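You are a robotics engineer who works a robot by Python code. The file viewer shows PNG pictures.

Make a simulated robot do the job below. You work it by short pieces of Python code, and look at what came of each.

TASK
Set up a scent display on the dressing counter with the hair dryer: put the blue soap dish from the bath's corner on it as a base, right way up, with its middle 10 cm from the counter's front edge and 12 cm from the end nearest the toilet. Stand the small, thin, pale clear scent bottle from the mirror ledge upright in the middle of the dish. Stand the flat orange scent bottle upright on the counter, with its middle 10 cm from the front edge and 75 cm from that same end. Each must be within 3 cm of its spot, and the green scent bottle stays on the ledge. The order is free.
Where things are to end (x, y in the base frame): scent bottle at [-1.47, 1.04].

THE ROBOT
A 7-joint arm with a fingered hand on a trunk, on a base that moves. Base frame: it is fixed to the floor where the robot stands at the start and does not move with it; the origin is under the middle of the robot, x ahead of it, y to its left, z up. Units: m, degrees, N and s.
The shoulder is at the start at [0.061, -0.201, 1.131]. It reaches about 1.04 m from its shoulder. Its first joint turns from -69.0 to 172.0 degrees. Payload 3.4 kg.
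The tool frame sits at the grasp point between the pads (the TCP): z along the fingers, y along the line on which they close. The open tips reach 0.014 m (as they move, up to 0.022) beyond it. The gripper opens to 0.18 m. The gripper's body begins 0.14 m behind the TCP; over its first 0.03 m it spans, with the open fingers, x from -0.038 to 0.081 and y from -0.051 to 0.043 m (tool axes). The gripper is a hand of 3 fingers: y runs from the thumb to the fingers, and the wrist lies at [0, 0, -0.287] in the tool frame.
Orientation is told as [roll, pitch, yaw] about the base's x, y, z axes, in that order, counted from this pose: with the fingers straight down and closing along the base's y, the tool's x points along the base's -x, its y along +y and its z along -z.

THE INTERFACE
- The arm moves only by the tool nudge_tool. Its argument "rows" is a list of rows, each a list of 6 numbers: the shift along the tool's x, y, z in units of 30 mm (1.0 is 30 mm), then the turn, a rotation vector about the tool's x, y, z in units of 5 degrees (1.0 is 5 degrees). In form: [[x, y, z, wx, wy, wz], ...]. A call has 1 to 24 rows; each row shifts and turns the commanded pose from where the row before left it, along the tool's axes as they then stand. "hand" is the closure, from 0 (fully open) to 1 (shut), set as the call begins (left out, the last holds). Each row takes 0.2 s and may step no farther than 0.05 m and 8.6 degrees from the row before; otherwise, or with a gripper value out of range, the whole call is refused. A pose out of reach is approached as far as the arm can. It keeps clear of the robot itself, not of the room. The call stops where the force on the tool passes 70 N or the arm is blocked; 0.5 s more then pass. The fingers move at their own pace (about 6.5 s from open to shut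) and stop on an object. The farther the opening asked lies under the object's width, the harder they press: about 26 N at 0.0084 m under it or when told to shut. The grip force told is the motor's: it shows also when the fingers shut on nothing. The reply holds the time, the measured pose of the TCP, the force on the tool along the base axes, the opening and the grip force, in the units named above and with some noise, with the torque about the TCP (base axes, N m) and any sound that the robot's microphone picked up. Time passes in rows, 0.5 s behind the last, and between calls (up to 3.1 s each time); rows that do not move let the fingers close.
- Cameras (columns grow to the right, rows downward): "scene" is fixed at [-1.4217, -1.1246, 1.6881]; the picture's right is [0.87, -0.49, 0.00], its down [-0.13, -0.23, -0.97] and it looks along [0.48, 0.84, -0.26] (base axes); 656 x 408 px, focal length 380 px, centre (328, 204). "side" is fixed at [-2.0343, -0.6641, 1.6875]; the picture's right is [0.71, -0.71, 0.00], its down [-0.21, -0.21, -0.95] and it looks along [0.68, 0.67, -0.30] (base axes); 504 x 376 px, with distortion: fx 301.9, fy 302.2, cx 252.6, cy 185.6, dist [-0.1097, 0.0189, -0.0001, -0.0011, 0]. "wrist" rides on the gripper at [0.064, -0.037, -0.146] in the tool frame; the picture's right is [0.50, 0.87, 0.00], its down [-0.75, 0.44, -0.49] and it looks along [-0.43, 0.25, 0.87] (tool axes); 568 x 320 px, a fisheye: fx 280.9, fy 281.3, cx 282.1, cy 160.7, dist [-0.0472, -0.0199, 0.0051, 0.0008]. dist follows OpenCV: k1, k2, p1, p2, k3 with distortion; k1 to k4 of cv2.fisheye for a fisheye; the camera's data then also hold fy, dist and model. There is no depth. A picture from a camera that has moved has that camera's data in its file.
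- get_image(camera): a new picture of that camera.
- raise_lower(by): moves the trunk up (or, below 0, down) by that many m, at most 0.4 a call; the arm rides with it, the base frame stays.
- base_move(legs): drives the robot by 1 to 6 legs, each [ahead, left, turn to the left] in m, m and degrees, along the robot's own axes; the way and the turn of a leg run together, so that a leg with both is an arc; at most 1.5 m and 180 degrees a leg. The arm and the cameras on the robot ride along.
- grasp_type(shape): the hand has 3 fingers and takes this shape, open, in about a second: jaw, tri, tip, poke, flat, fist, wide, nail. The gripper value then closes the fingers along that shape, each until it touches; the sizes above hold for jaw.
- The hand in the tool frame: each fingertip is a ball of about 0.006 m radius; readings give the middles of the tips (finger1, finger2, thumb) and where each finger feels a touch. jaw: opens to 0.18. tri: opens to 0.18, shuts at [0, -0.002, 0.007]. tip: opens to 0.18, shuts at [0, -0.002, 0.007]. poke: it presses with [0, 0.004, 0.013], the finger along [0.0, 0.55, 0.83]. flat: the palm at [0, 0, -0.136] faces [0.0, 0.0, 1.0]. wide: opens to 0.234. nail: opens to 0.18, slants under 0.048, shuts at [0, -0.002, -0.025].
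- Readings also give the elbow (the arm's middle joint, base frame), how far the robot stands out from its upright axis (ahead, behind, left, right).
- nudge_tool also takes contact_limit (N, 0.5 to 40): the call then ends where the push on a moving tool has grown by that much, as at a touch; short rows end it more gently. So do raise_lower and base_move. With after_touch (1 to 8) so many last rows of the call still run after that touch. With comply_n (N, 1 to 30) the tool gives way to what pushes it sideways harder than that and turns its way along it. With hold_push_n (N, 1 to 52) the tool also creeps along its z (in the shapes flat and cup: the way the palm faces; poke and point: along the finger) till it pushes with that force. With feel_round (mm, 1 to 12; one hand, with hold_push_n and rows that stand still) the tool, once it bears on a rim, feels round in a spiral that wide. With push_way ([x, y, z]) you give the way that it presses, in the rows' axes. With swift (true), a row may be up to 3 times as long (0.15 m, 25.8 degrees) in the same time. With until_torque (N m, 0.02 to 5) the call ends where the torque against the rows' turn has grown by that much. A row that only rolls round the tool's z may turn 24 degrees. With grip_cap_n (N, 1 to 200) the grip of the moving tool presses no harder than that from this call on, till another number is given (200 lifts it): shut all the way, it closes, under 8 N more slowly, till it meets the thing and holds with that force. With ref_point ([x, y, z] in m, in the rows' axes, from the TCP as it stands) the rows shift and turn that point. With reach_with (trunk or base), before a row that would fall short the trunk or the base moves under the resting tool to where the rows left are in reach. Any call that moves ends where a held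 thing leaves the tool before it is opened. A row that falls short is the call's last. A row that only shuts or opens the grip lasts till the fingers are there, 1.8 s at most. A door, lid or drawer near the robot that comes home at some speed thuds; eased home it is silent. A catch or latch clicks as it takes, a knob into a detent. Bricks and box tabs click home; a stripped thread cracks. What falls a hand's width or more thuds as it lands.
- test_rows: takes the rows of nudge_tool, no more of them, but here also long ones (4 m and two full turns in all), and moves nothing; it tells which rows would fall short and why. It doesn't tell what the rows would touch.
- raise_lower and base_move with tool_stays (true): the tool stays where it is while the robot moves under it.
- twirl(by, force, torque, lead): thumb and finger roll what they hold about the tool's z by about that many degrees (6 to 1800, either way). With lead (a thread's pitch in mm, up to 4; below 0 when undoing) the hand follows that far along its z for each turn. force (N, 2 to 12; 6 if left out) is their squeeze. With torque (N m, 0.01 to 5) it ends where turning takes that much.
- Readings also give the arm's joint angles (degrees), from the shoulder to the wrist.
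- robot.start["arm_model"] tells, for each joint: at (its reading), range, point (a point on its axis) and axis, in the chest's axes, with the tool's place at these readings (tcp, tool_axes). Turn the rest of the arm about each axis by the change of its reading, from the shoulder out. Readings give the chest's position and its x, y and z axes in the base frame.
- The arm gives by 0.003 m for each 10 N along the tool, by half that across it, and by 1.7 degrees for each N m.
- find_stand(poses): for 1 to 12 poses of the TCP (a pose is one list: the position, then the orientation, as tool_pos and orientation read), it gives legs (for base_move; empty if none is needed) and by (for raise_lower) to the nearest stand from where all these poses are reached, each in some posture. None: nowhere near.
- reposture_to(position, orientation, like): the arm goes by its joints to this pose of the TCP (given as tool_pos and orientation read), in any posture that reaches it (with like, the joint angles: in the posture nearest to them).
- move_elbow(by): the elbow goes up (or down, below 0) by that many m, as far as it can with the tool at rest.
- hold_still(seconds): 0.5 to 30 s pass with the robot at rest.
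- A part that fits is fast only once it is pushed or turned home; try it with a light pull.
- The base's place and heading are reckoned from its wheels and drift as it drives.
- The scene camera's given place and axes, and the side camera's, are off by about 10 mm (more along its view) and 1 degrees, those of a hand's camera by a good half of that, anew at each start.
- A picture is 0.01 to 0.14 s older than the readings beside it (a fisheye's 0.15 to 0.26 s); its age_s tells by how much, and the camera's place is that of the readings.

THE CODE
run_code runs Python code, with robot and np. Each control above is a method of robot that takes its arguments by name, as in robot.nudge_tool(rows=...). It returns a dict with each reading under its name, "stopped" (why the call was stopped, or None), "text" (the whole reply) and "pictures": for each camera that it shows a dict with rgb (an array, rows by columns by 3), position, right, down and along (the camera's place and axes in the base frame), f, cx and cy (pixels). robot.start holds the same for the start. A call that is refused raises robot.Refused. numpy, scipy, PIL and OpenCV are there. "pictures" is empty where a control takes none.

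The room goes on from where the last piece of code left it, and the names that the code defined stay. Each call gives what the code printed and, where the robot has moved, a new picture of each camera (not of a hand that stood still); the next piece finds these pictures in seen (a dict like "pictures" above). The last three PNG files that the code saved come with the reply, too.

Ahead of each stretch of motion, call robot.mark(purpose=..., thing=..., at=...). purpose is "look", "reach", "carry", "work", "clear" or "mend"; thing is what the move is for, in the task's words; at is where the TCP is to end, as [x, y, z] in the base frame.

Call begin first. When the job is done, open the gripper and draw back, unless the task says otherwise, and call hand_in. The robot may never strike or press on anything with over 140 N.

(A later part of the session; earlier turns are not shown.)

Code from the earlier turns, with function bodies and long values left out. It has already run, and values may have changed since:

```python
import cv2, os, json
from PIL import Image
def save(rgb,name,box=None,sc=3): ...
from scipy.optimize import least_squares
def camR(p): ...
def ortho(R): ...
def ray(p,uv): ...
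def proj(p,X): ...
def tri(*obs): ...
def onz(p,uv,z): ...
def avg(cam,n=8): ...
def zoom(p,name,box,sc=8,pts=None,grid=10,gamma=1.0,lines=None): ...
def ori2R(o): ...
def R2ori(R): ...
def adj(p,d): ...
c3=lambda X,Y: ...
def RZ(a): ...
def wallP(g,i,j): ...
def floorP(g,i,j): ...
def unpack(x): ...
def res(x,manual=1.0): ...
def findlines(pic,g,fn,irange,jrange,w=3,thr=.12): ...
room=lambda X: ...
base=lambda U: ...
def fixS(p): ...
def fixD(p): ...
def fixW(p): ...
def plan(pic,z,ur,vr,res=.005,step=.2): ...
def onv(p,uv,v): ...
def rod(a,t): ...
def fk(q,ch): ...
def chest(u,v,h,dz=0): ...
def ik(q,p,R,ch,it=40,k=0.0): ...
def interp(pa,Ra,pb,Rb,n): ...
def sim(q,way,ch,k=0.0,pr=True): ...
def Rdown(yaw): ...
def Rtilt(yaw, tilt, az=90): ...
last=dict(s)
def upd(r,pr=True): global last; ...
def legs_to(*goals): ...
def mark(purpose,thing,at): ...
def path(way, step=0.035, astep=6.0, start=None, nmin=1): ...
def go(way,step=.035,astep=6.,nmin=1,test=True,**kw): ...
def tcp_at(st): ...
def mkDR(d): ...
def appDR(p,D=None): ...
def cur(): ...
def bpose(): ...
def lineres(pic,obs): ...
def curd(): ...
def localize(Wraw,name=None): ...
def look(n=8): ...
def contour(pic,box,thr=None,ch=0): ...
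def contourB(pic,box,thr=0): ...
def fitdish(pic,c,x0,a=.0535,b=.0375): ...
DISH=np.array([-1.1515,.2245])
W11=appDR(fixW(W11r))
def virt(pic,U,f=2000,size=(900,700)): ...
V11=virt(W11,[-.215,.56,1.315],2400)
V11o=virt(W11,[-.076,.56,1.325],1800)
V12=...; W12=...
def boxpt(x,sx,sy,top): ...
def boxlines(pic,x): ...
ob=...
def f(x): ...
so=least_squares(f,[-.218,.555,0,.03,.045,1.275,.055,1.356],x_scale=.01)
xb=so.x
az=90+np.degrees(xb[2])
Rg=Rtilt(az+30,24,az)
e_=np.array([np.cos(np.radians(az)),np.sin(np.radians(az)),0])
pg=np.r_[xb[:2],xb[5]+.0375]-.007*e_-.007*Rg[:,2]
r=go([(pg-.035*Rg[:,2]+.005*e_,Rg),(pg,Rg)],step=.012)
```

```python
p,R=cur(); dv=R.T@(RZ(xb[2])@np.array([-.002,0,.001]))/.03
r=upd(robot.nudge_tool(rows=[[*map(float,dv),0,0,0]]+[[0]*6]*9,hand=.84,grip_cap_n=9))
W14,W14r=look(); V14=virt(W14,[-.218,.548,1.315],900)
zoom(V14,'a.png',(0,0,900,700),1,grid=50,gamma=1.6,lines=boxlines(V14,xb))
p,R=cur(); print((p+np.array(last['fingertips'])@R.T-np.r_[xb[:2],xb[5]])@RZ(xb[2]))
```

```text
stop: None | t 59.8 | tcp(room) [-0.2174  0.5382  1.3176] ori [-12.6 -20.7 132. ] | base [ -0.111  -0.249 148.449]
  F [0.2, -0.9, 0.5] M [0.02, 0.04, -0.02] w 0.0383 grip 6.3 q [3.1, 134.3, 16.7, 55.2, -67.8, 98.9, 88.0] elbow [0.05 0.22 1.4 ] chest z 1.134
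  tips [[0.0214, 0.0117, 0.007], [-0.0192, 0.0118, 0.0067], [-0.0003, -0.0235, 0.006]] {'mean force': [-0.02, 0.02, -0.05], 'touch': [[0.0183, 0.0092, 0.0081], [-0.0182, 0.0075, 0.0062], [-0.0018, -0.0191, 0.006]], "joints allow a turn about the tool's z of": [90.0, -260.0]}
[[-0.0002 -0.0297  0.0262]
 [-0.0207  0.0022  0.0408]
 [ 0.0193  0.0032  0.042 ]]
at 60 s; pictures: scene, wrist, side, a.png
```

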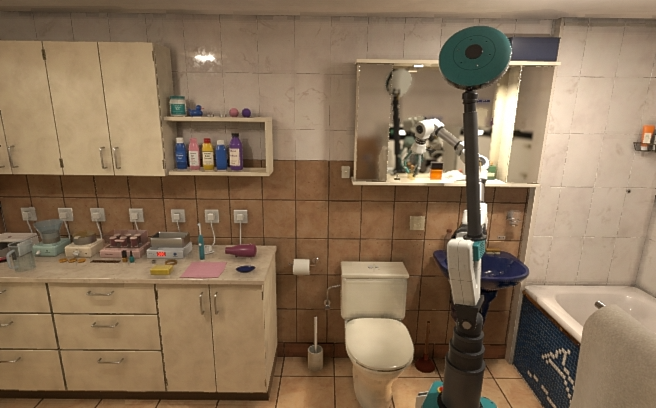

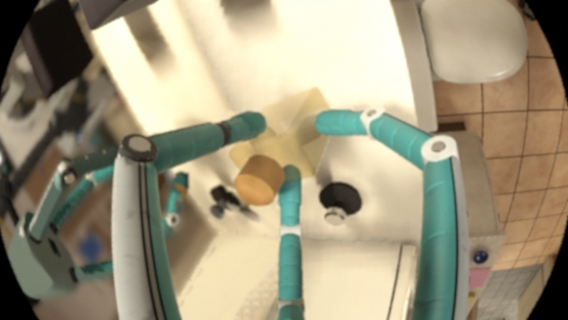

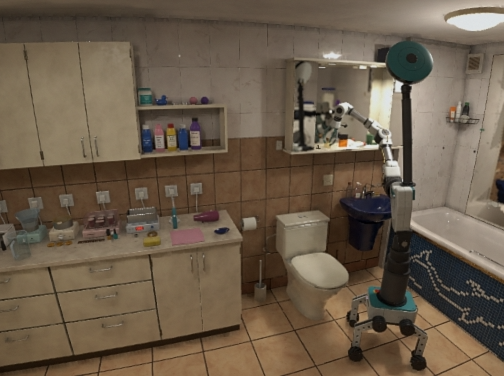

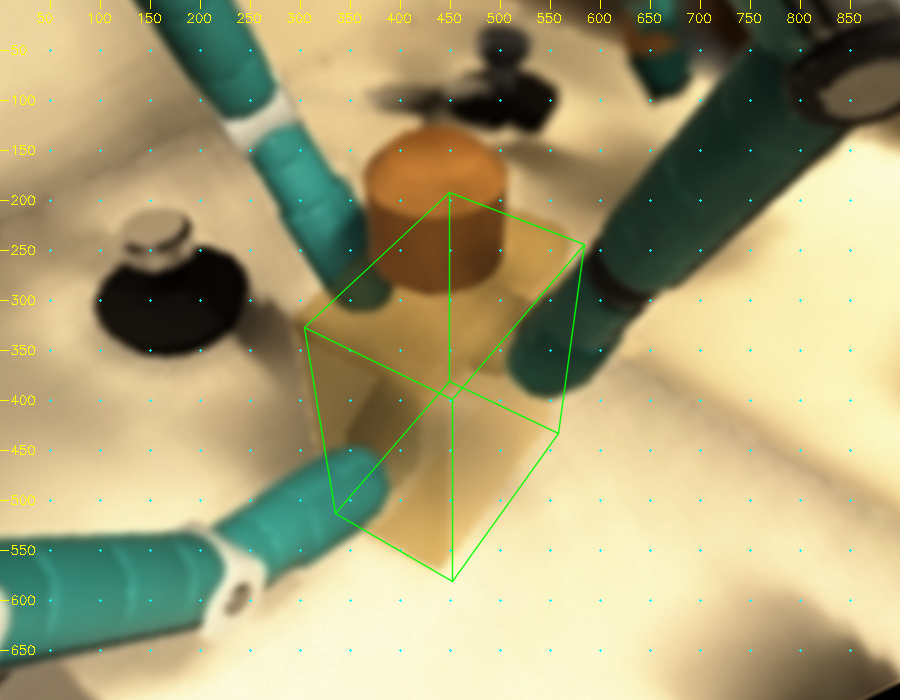

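```python
p,R=cur(); pG,RG_=p.copy(),R.copy()
bot_t=R.T@(np.r_[xb[0]-.001,xb[1],xb[5]]-p); Rbt=R.T@RZ(xb[2])   # bottle's foot and axes in the tool frame
Rpl=RZ(np.radians(13.7+90))@Rbt.T
way=[(p+[0,-.005,.045],R),([-.22,.36,1.37],R),([-.27,.24,1.22],RZ(np.radians(45))@R),([-.31,.27,1.0],Rpl)]
qn=np.array(last['joint angles']); b=bpose(); q=sim(qn,way,chest(*b),.2)
sim(q,[(np.r_[DISH,.95],Rpl),(np.r_[DISH,.865],Rpl)],chest(-.95,-.35,149),.2)
mark('carry','pale clear scent bottle',way[-1][0])
r=go(way,step=.032,astep=6)
```

```text
[-0.2174  0.5332  1.3626] q [ -1. 141.  11.  44. -59. 100.  81.] err 0.000 elbow [0.   0.2  1.43] wrist [-0.2   0.42  1.62]
[-0.22  0.36  1.37] q [ 19. 144.  12.  74. -56. 104. 102.] err 0.000 elbow [0.08 0.13 1.45] wrist [-0.2   0.24  1.63]
[-0.27  0.24  1.22] q [ 32. 125.  13. 111. -54.  89.  88.] err 0.000 elbow [0.16 0.18 1.35] wrist [-0.17  0.17  1.48]
[-0.31  0.27  1.  ] q [ 43. 103. -24. 117. -65.  73.  34.] err 0.000 elbow [0.16 0.27 1.21] wrist [-0.2   0.3   1.26]
[-1.1515  0.2245  0.95  ] q [ 35. 106. -29. 110. -62.  64.  23.] err 0.000 elbow [-0.69  0.17  1.23] wrist [-1.04  0.25  1.21]
[-1.1515  0.2245  0.865 ] q [ 30. 105. -36. 111. -66.  53.  20.] err 0.000 elbow [-0.7   0.17  1.21] wrist [-1.04  0.25  1.13]
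stop: None | t 65.5 | tcp(room) [-0.3096  0.2698  0.9991] ori [ -12.3  -20.7 -134. ] | base [ -0.111  -0.249 148.449]
  F [-0.4, -0.8, -1.9] M [-0.02, -0.05, 0.01] w 0.0379 grip 8.9 q [21.1, 77.4, 17.0, 116.7, -80.5, 99.8, 44.3] elbow [0.11 0.31 1.07] chest z 1.1337
  tips [[0.0205, 0.0111, 0.0065], [-0.0197, 0.0108, 0.0066], [-0.0003, -0.0235, 0.006]] {'touch': [[0.0176, 0.0091, 0.008], [-0.0183, 0.0082, 0.006], [-0.0018, -0.0203, 0.006]], "joints allow a turn about the tool's z of": [130.0, -210.0]}
at 66 s; pictures: scene, wrist, side
```

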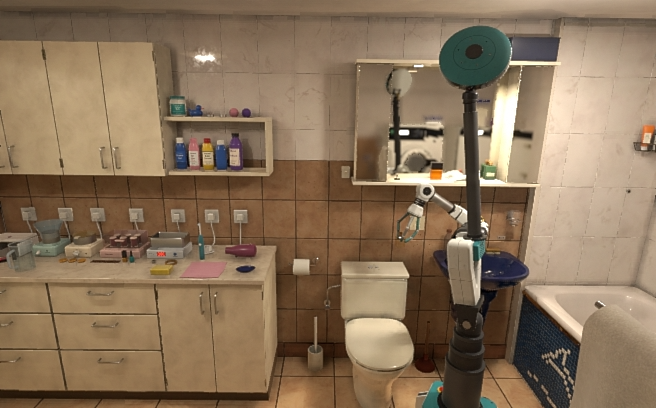

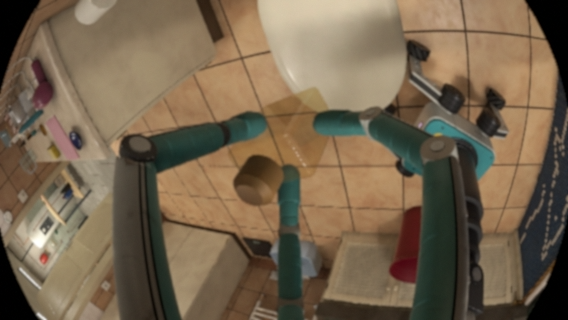

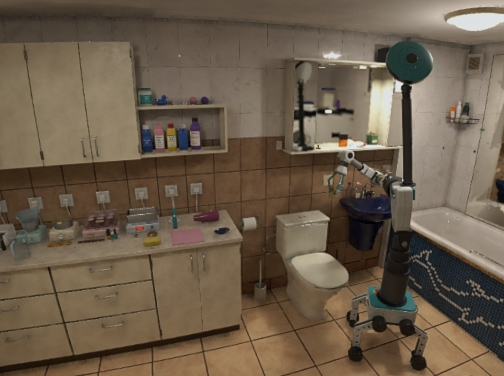

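```python
st=(-.94,-.33,149); L=legs_to((-.27,-.42,149),st); print(L,tcp_at(st))
mark('carry','pale clear scent bottle',np.r_[DISH,.868])
r=upd(robot.base_move(legs=L))
W15r=avg('wrist'); d15,_=localize(W15r,'a.png')
```

```text
[[0.04678129671882593, 0.22874023392521237, 0.5508105034997755], [0.6206555182123199, 0.26793045312654634, 0.0]] [-1.1433  0.1866  0.9991]
stop: None | t 70.8 | tcp(room) [-1.1634  0.1768  1.0001] ori [ -12.2  -20.7 -132.3] | base [ -0.951  -0.334 150.549]
  F [-0.4, 0.4, -1.4] M [-0.01, 0.0, 0.02] w 0.038 grip 9.1 q [21.0, 77.3, 17.1, 116.5, -80.5, 100.0, 44.2] elbow [-0.75  0.23  1.07] chest z 1.1333
  tips [[0.0205, 0.0103, 0.0063], [-0.0197, 0.0108, 0.0066], [-0.0003, -0.0235, 0.006]] {'touch': [[0.0167, 0.0097, 0.0074], [-0.0185, 0.0079, 0.0057], [-0.0021, -0.0202, 0.0063]]}
drift [-0.0118 -0.0006] -0.2280413256440983 n [67] med 0.20742117647545882 sd [0.0007 0.0006 0.001 ]
at 71 s; pictures: scene, wrist, side, a.png
```

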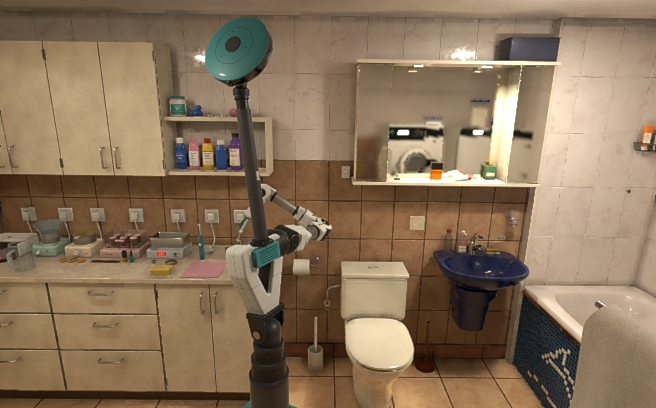

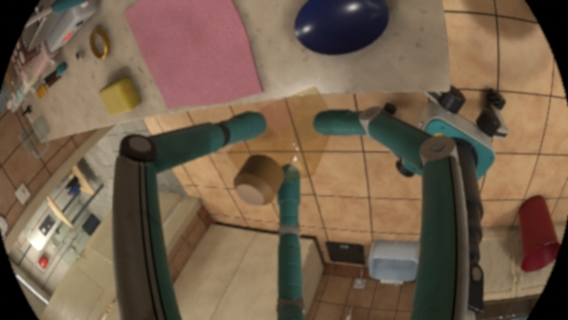

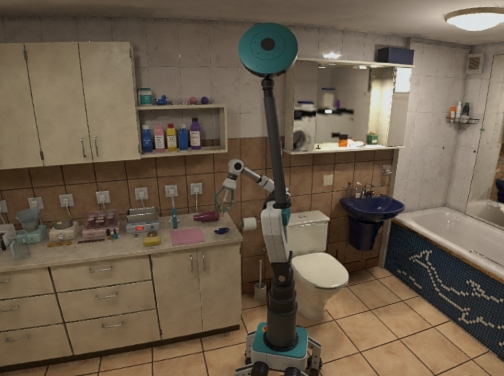

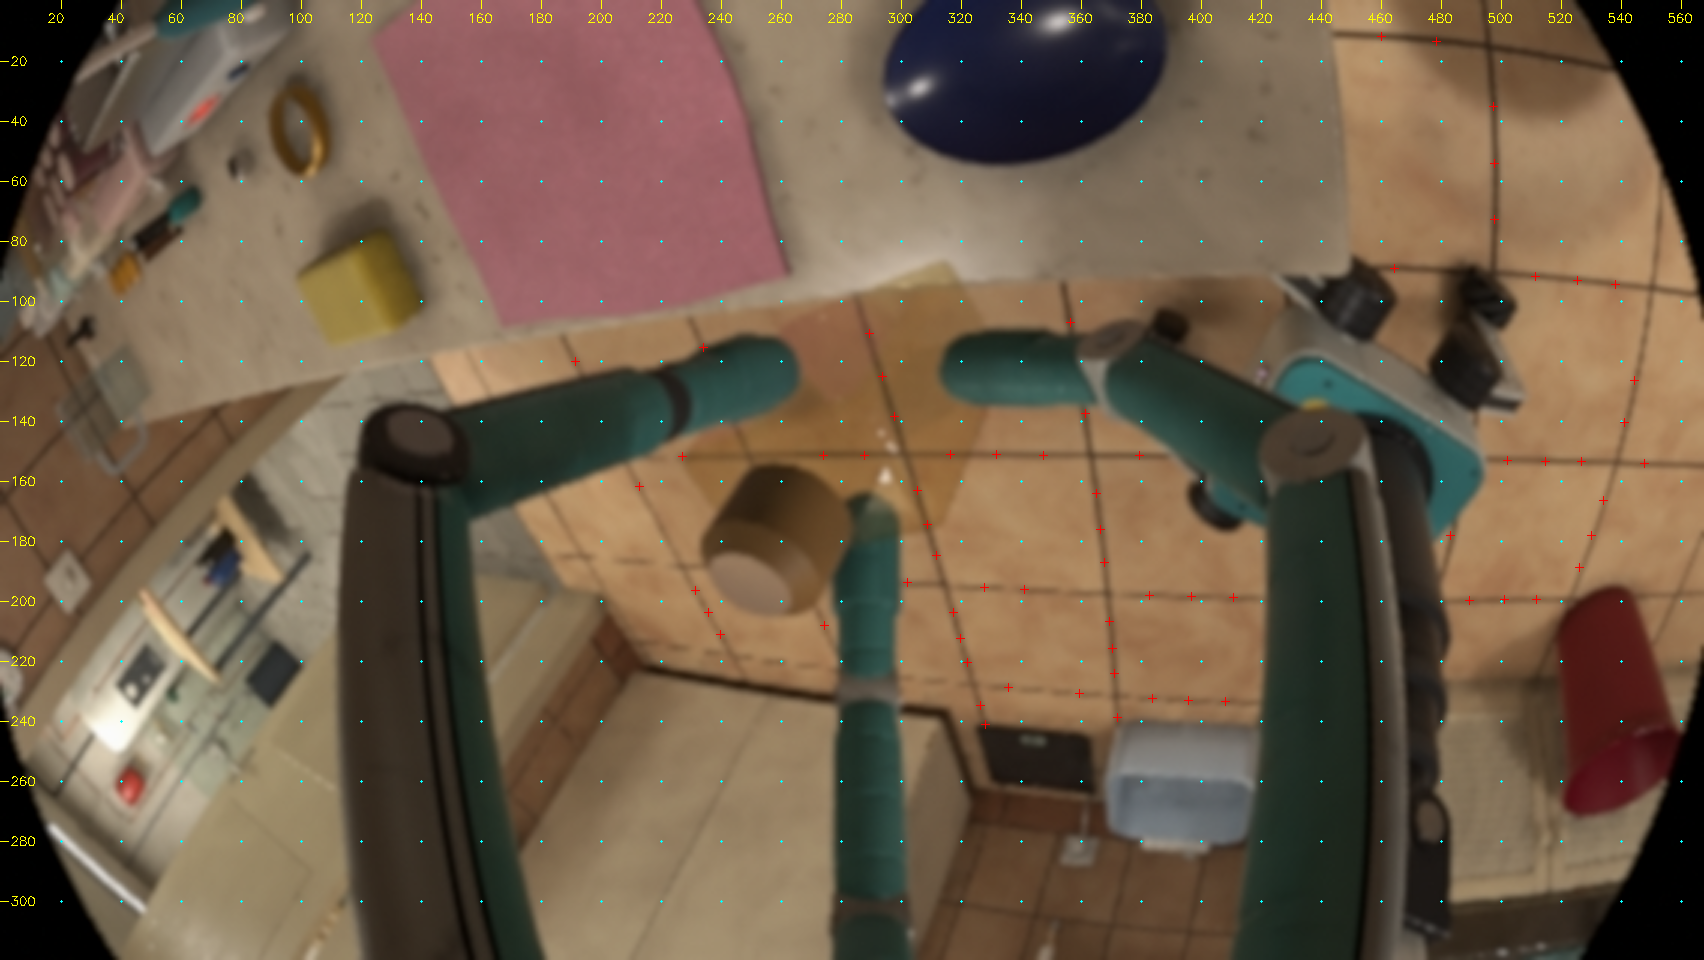

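```python
DR=mkDR(d15); W15=appDR(fixW(W15r))
c=contourB(W15,(285,0,398,60),-3); c=c[c[:,1]>2]
U=np.array([room(onz(W15,uv,.836)) for uv in c]); e=cv2.fitEllipse((U[:,:2]*1000).astype('f')); print(np.round(e[0],1),np.round(e[1],1),round(e[2],1))
dc=np.array(e[0])/1000; assert np.linalg.norm(dc-DISH)<.02
pp=np.r_[dc,.855]-Rpl@bot_t
r=go([(pp+[0,0,.07],Rpl),(pp,Rpl)],step=.02)
if r:
    W16,W16r=look()
    Image.fromarray(plan(W16,.836,(-1.25,-1.02),(0.11,.31),.00022,.02)).save('a.png')
    p,R=cur(); ft=p+R@bot_t; Rb_=R@Rbt; xh=np.r_[ft[:2],np.arctan2(Rb_[1,0],Rb_[0,0]),xb[3:5],ft[2],xb[6]]; print(xh)
    V16=virt(W16,ft+[0,0,.03],900); zoom(V16,'b.png',(0,0,900,700),1,grid=50,gamma=.8,lines=boxlines(V16,xh))
```

```text
[-1152.2   226.2] [ 73.  105.4] 103.7
stop: None | t 72.7 | tcp(room) [-1.1435  0.2284  0.8978] ori [ -12.6  -20.7 -134. ] | base [ -0.947  -0.324 150.374]
  F [0.1, 0.4, -1.0] M [-0.05, -0.05, 0.01] w 0.0363 grip 8.8 q [0.4, 64.9, 31.0, 115.2, -93.4, 98.8, 32.9] elbow [-0.72  0.19  0.98] chest z 1.1338
  tips [[0.0205, 0.0103, 0.0063], [-0.0197, 0.0108, 0.0066], [-0.0002, -0.0245, 0.0073]] {'touch': [[0.017, 0.009, 0.0079], [-0.0187, 0.0062, 0.0058], [-0.0016, -0.0198, 0.0072]], "joints allow a turn about the tool's z of": [140.0, -200.0]}
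[-1.1536  0.2258  1.8065  0.0302  0.0459  0.8552  0.0567]
at 73 s; pictures: scene, wrist, side, a.png, b.png
```

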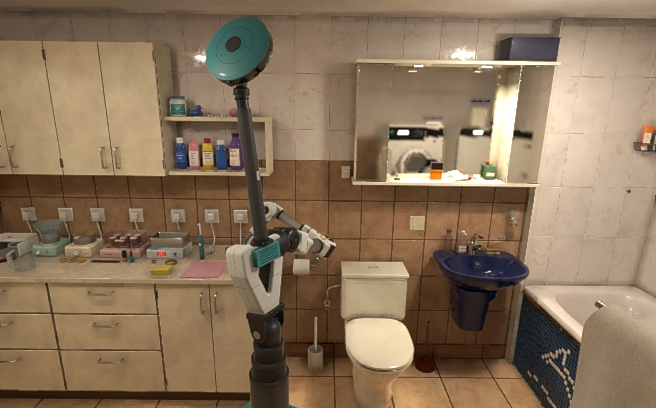

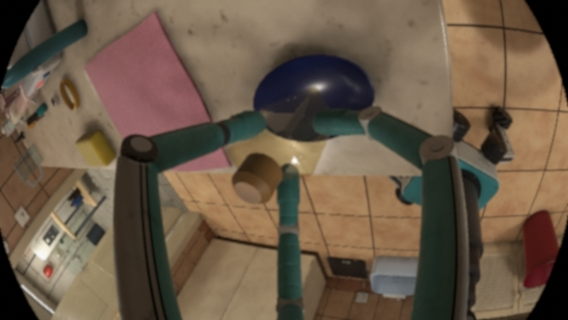

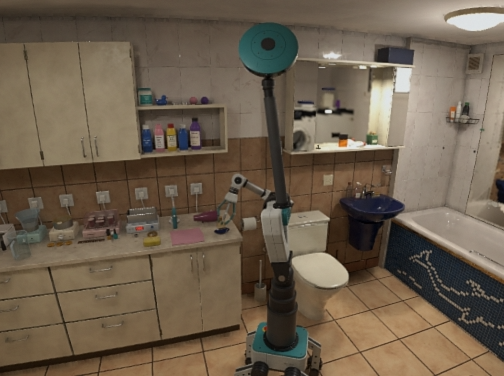

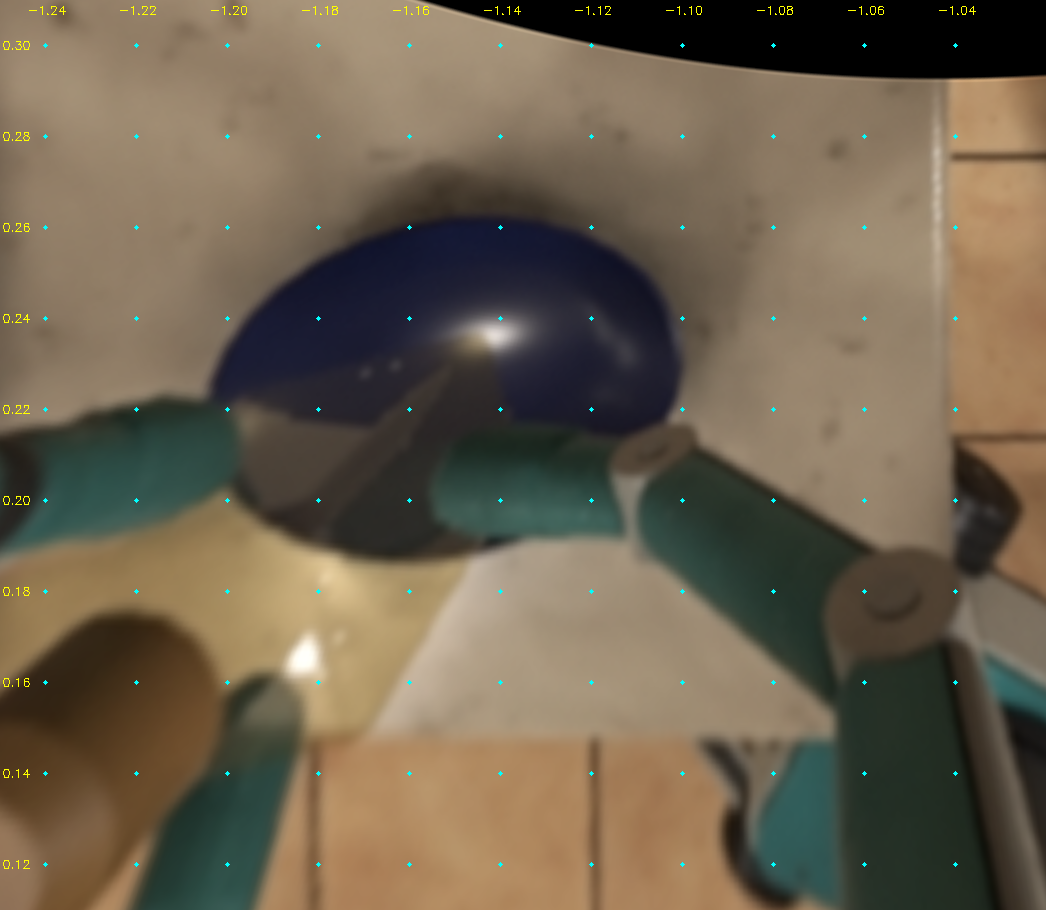

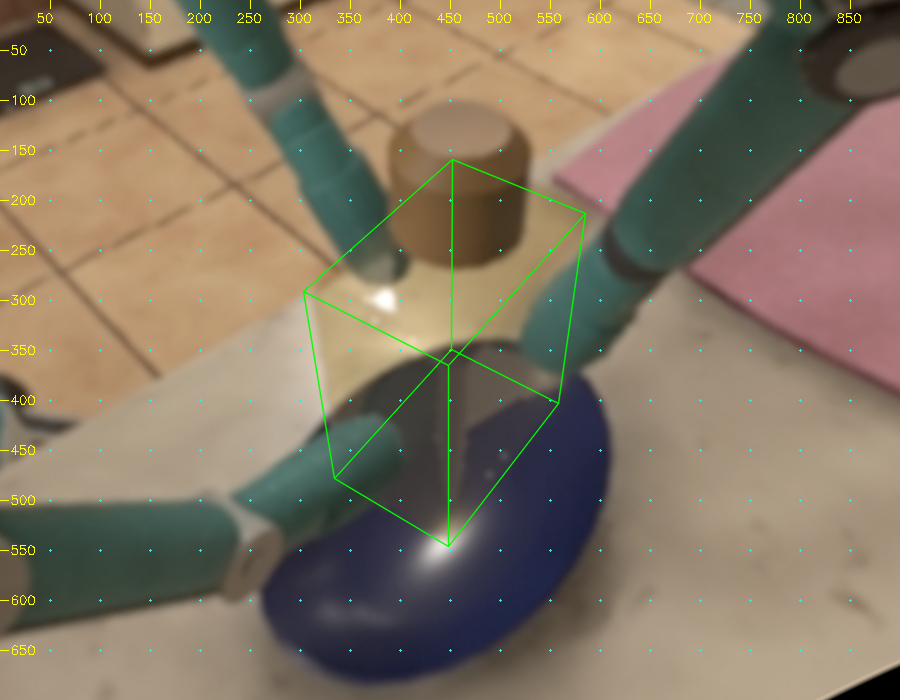

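```python
p,R=cur()
r=go([(p+[.003,-.001,-.012],R),(p+[.003,-.001,-.036],R)],step=.002,contact_limit=2.5)
W17,W17r=look()
p,R=cur(); ft=p+R@bot_t; Rb_=R@Rbt; xh=np.r_[ft[:2],np.arctan2(Rb_[1,0],Rb_[0,0]),xb[3:5],ft[2],xb[6]]; print(xh)
V17=virt(W17,ft+[0,0,.03],900); zoom(V17,'b.png',(0,0,900,700),1,grid=50,gamma=.7,lines=boxlines(V17,xh))
D17=fixD(avg('side')); zoom(D17,'a.png',(200,195,250,245),16,gamma=.7)
```

```text
stop: stopped in row 16: the force on the tool changed by as much as was asked; the commanded pose now lies on the row's line, as far along as the tool got | t 76.3 | tcp(room) [-1.141   0.2272  0.8722] ori [ -12.6  -20.7 -133.7] | base [ -0.947  -0.324 150.374]
  F [0.6, 0.3, -0.4] M [-0.01, -0.01, 0.0] w 0.0363 grip 8.7 q [-2.3, 62.2, 31.8, 115.7, -95.9, 97.8, 30.9] elbow [-0.71  0.18  0.96] chest z 1.1338
  tips [[0.0209, 0.011, 0.0055], [-0.0197, 0.0108, 0.0066], [0.0001, -0.023, 0.0072]] {'touch': [[0.0173, 0.009, 0.008], [-0.0185, 0.0079, 0.0057], [-0.0017, -0.0201, 0.007]], "joints allow a turn about the tool's z of": [140.0, -200.0], 'stopped in row 16': "the force on the tool changed by as much as was asked; the commanded pose now lies on the row's line, as far along as the tool got"}
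[-1.1511  0.2246  1.8117  0.0302  0.0459  0.8296  0.0567]
at 76 s; pictures: scene, wrist, side, b.png, a.png
```

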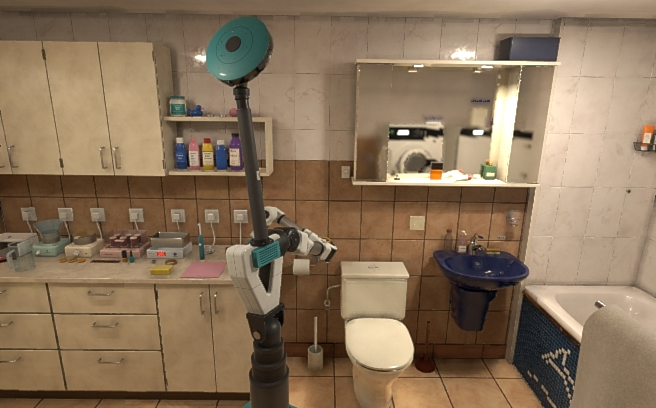

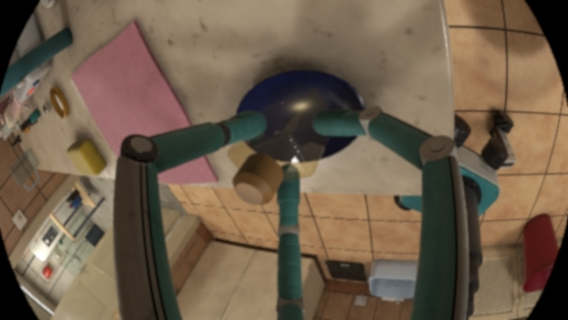

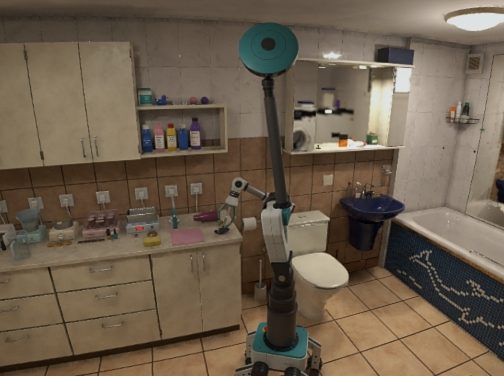

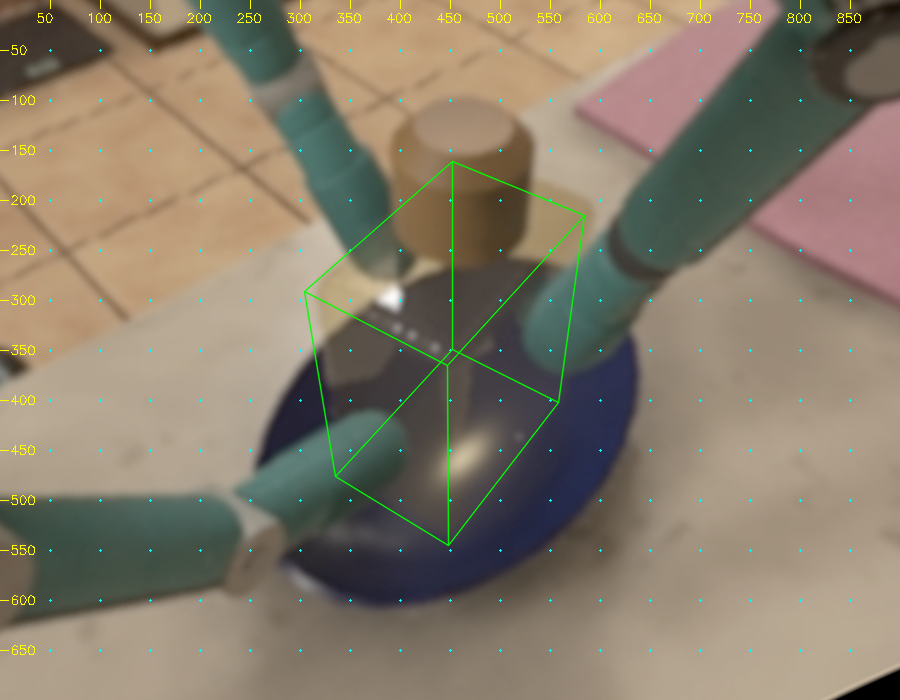

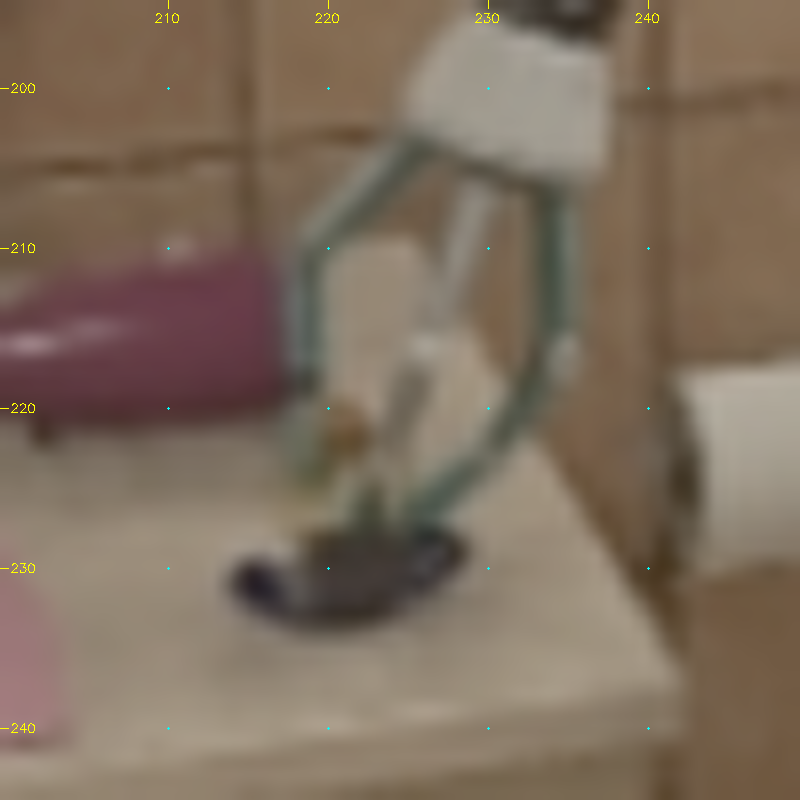

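```python
p,R=cur(); mark('clear','pale clear scent bottle',p)
r=upd(robot.nudge_tool(rows=[[0]*6]*5,hand=.6))
W18,W18r=look()
V18=virt(W18,ft+[0,0,.03],900); zoom(V18,'b.png',(0,0,900,700),1,grid=50,gamma=.7,lines=boxlines(V18,xh))
D18=fixD(avg('side')); zoom(D18,'a.png',(200,195,250,245),16,gamma=.7)
```

```text
stop: None | t 78.5 | tcp(room) [-1.1412  0.2277  0.8719] ori [ -12.6  -20.7 -133.7] | base [ -0.947  -0.324 150.374]
  F [0.5, 0.3, -0.8] M [-0.02, -0.01, -0.01] w 0.0717 grip 0.1 q [-2.3, 62.2, 31.7, 115.6, -95.9, 97.8, 30.8] elbow [-0.71  0.18  0.96] chest z 1.1338
  tips [[0.0354, 0.021, 0.0072], [-0.0356, 0.0201, 0.0071], [0.0001, -0.042, 0.0069]] {'mean force': [0.0, -0.12, 0.06], "joints allow a turn about the tool's z of": [140.0, -200.0]}
at 79 s; pictures: scene, wrist, side, b.png, a.png
```

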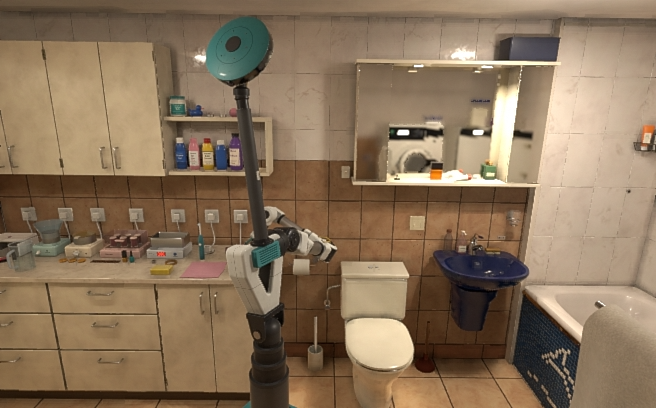

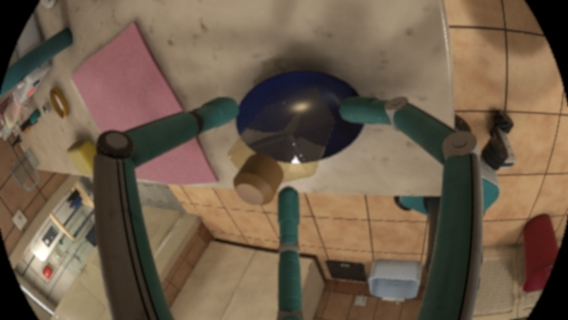

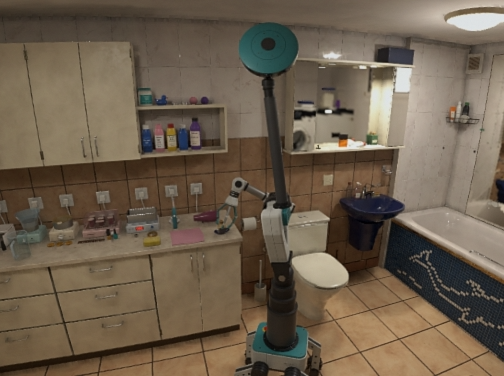

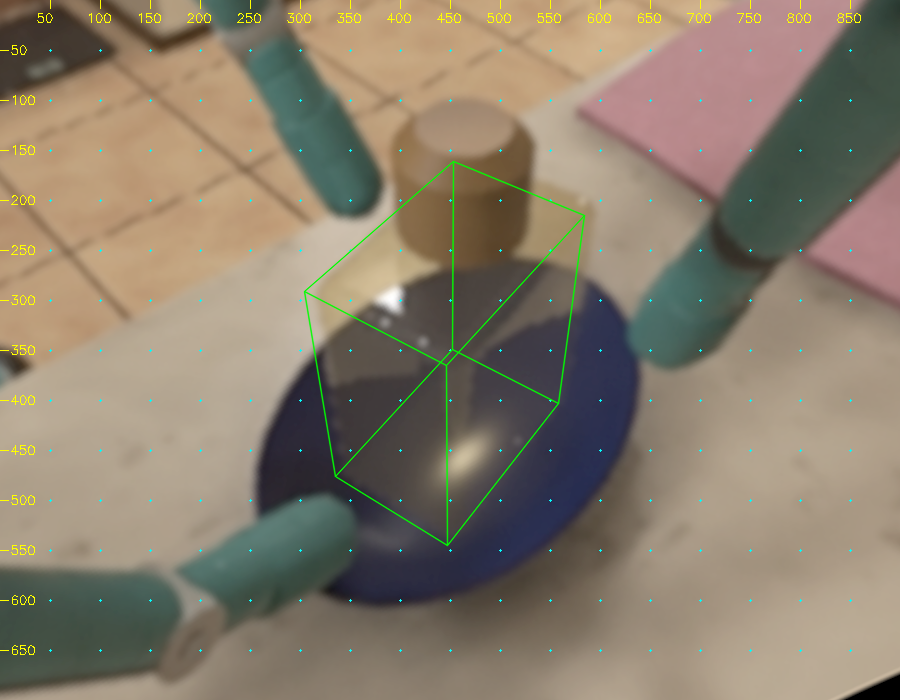

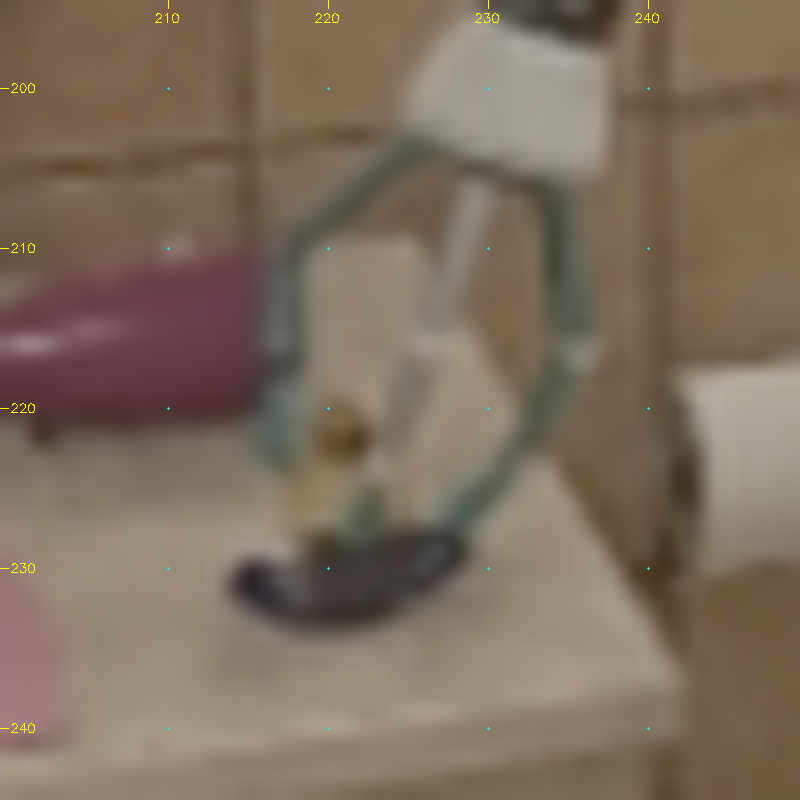

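```python
ob=[(V11o,(-1,-1,0),(316,603)),(V11o,(1,-1,0),(597,592)),(V11o,(-1,-1,1),(308,155)),(V11o,(1,-1,1),(612,150)),(V11o,(1,1,1),(588,108)),(W12,(-1,1,1),(163.5,21))]
def f(x): return np.r_[np.ravel([(proj(p,boxpt(x,*k))-uv)*(3 if p is W12 else 1) for p,k,uv in ob]),(x[5]-1.275)*5000]
so=least_squares(f,[-.076,.555,0,.065,.028,1.275,.1],x_scale=.01); xo=so.x; print(xo,np.degrees(xo[2]),so.fun.round(0))
zoom(V11o,'a.png',(0,0,900,700),1,grid=50,gamma=1,lines=boxlines(V11o,xo))
zoom(W12,'b.png',(70,0,250,100),8,grid=10,gamma=.7,lines=boxlines(W12,xo))
Vt=virt(W11,[0,.55,1.3],900); zoom(Vt,'c.png',(0,0,900,700),1,grid=50,gamma=3,lines=boxlines(Vt,xo))
```

```text
[-0.0769  0.5496 -0.0108  0.0633  0.0301  1.2751  0.1033] -0.6200989159184643 [ 2.  2.  1. -2. -4.  1.  1. -3. -1.  4. -3. -2.  1.]
at 79 s; pictures: a.png, b.png, c.png
```

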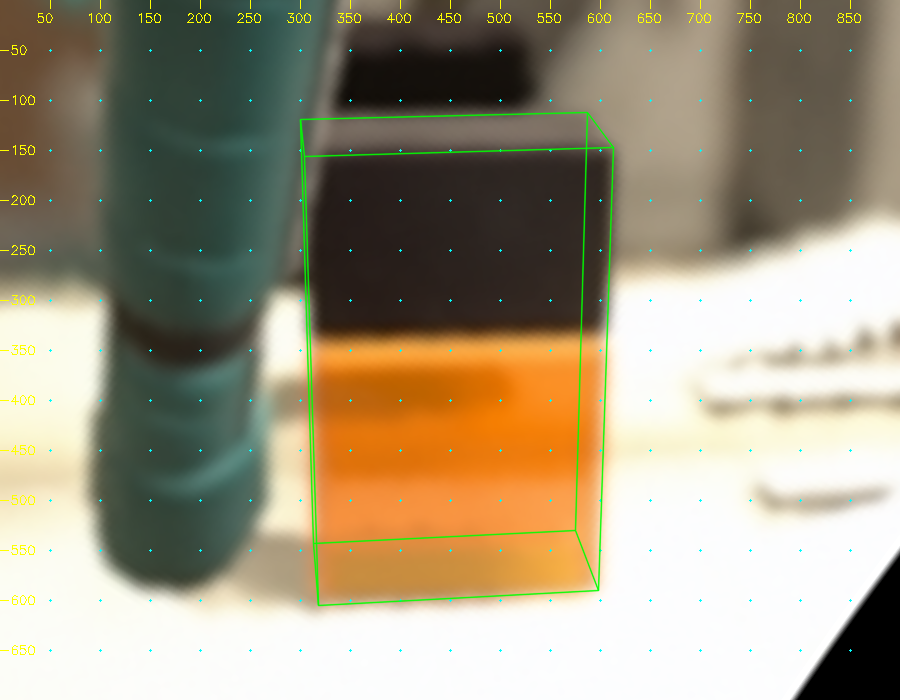

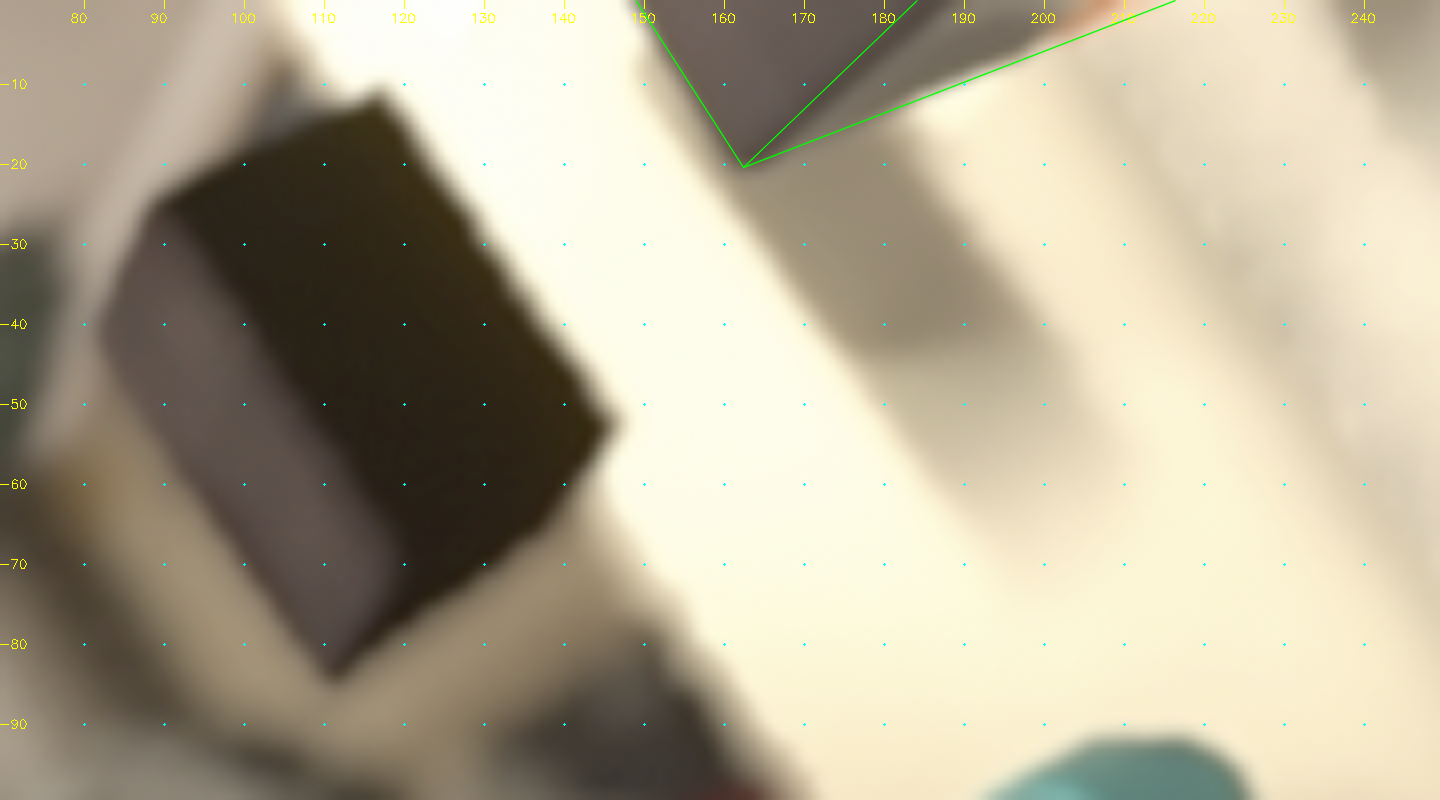

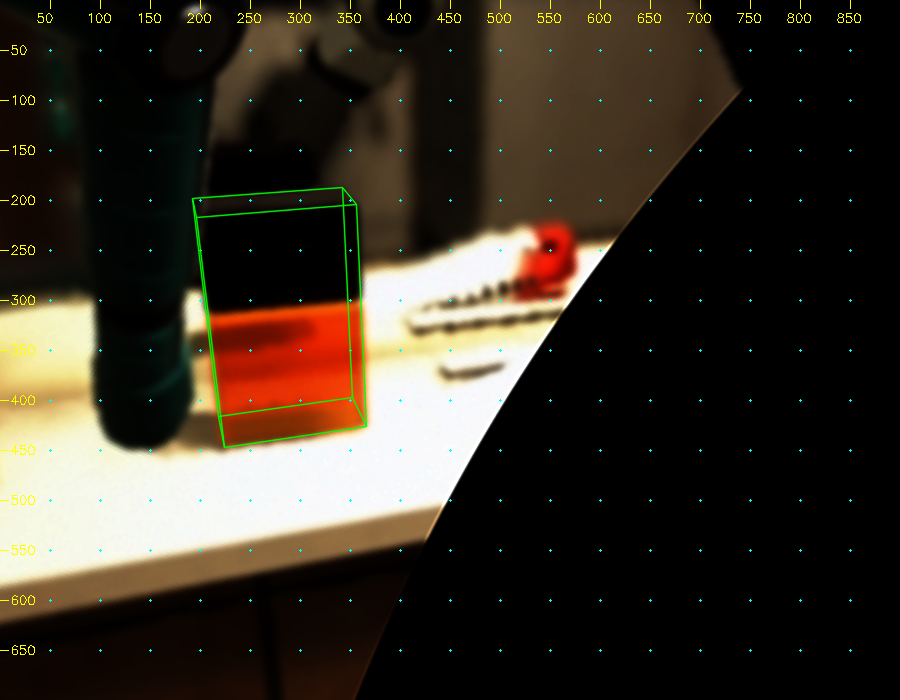

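```python
p,R=cur(); b=bpose(); qn=np.array(last['joint angles']); STO=(-.09,-.205,150)
pre=np.r_[b[:2],0]+np.array([-.077,.35,1.40])-np.r_[STO[:2],0]
way=[(p-.07*R[:,2],R),(p-.14*R[:,2],R),(pre,Rtilt(180,35))]
q=sim(qn,way,chest(*b),.2)
q=sim(q,[([-.077,.52,1.42],Rtilt(180,24)),([-.077,.541,1.332],Rtilt(180,15)),([-.077,.53,1.357],Rtilt(180,15)),([-.1,.39,1.35],Rtilt(180,15)),([-.27,.28,1.05],Rtilt(180,15))],chest(*STO),.2)
sim(q,[([-1.787,.22,.877],Rtilt(180,15))],chest(-1.6,-.33,150),.2)
mark('clear','pale clear scent bottle',pre)
r=go(way,step=.03,hand=.55)
```

```text
[-1.1134  0.2346  0.9358] q [-20.  71.  51. 114. -84.  95.  31.] err 0.000 elbow [-0.69  0.19  1.03] wrist [-1.    0.26  1.2 ]
[-1.0857  0.2415  0.9997] q [-19.  73.  60. 111. -79. 104.  31.] err 0.000 elbow [-0.69  0.2   1.05] wrist [-0.97  0.27  1.26]
[-0.9342  0.2313  1.4   ] q [ -11.   96.   96.  104. -104.  115.   52.] err 0.259 elbow [-0.73  0.22  1.2 ] wrist [-0.88  0.13  1.51]
[-0.077  0.52   1.42 ] q [ 14. 139.  15.  45. -75. 115.  24.] err 0.000 elbow [0.08 0.21 1.43] wrist [-0.08  0.4   1.68]
[-0.077  0.541  1.332] q [ 16. 137.  -3.  52. -60. 108.  25.] err 0.000 elbow [0.1  0.22 1.41] wrist [-0.08  0.47  1.61]
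[-0.077  0.53   1.357] q [ 15. 141.  -7.  49. -55. 109.  22.] err 0.000 elbow [0.08 0.21 1.43] wrist [-0.08  0.46  1.63]
[-0.1   0.39  1.35] q [ 31. 144.  -3.  76. -53. 111.  43.] err 0.000 elbow [0.15 0.15 1.43] wrist [-0.1   0.32  1.63]
[-0.27  0.28  1.05] q [ 11. 134.  10. 122. -61.  77.  93.] err 0.000 elbow [0.08 0.24 1.4 ] wrist [-0.27  0.21  1.33]
[-1.787  0.22   0.877] q [-11. 123.   7. 122. -85.  65. 101.] err 0.000 elbow [-1.48  0.2   1.32] wrist [-1.79  0.15  1.15]
NOT MOVED would fall short: row 11, 12, 13, 14, 15, 16, 17, 18, 19, 20 (row 11: joint 1, 6 at its end (1 is at the shoulder); short by 0.031 m and 4.0 degrees; another posture of the arm reaches the last pose; with reach_with the robot looks for a place from which the rows are in reach)
fingertips at the last pose, as now bent (base frame): [[-0.68, 0.608, 1.382], [-0.744, 0.642, 1.383], [-0.688, 0.67, 1.419]]
at 79 s; pictures: scene, wrist, side
```

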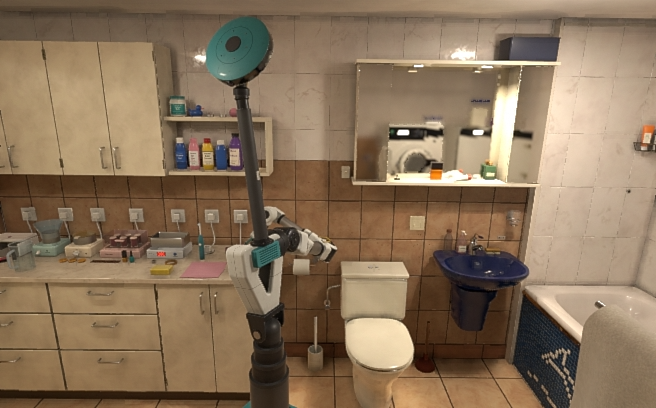

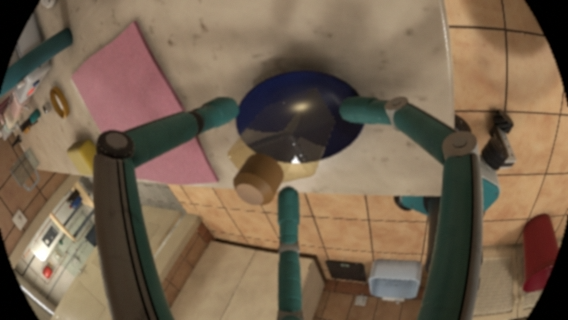

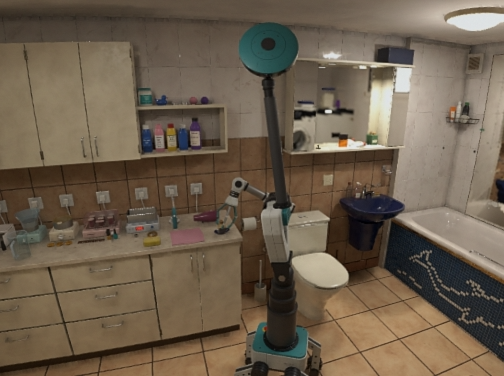

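```python
qa=sim(qn,[(p-.15*R[:,2],R)],chest(*b),.2)
qt,e=ik([35,135,5,85,-70,100,50],pre,Rtilt(180,35),chest(*b),it=200); print(qt,e)
tr=[fk(qa+(qt-qa)*f_,chest(*b)) for f_ in np.linspace(0,1,9)]
for t in tr: print(t[0].round(3),t[2][3].round(2),t[2][5].round(2))
assert e<1e-3 and max(t[0][1] for t in tr)<.36
r=go([(p-.15*R[:,2],R)],step=.025,hand=.55)
```

```text
[-1.0818  0.2425  1.0088] q [-17.  74.  60. 111. -79. 106.  31.] err 0.000 elbow [-0.7   0.2   1.05] wrist [-0.97  0.27  1.27]
[ 41.4544 144.8722   8.6432  87.4255 -65.6741 111.4958  49.1374] 9.492679819765924e-07
[-1.082  0.242  1.009] [-0.7   0.2   1.05] [-0.97  0.27  1.27]
[-1.101  0.246  1.05 ] [-0.72  0.22  1.1 ] [-1.    0.26  1.32]
[-1.11   0.251  1.094] [-0.74  0.23  1.16] [-1.02  0.24  1.37]
[-1.109  0.256  1.141] [-0.74  0.22  1.22] [-1.04  0.22  1.42]
[-1.097  0.261  1.192] [-0.74  0.2   1.28] [-1.04  0.2   1.47]
[-1.074  0.263  1.244] [-0.73  0.16  1.33] [-1.03  0.17  1.51]
[-1.039  0.26   1.299] [-0.71  0.12  1.37] [-1.01  0.14  1.56]
[-0.992  0.25   1.351] [-0.69  0.06  1.4 ] [-0.98  0.11  1.6 ]
[-0.934  0.231  1.4  ] [-0.66 -0.    1.41] [-0.93  0.07  1.64]
stop: None | t 80.6 | tcp(room) [-1.0814  0.2412  1.013 ] ori [ -12.6  -20.7 -133.7] | base [ -0.947  -0.324 150.374]
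  F [1.3, -0.7, -0.4] M [-0.01, 0.0, -0.01] w 0.0804 grip 0.1 q [-10.3, 73.6, 54.4, 111.4, -79.9, 107.5, 32.6] elbow [-0.7   0.2   1.05] chest z 1.134
  tips [[0.0396, 0.023, 0.0057], [-0.0408, 0.0233, 0.0069], [0.0006, -0.0466, 0.0071]] {"joints allow a turn about the tool's z of": [140.0, -200.0]}
at 81 s; pictures: scene, wrist, side
```

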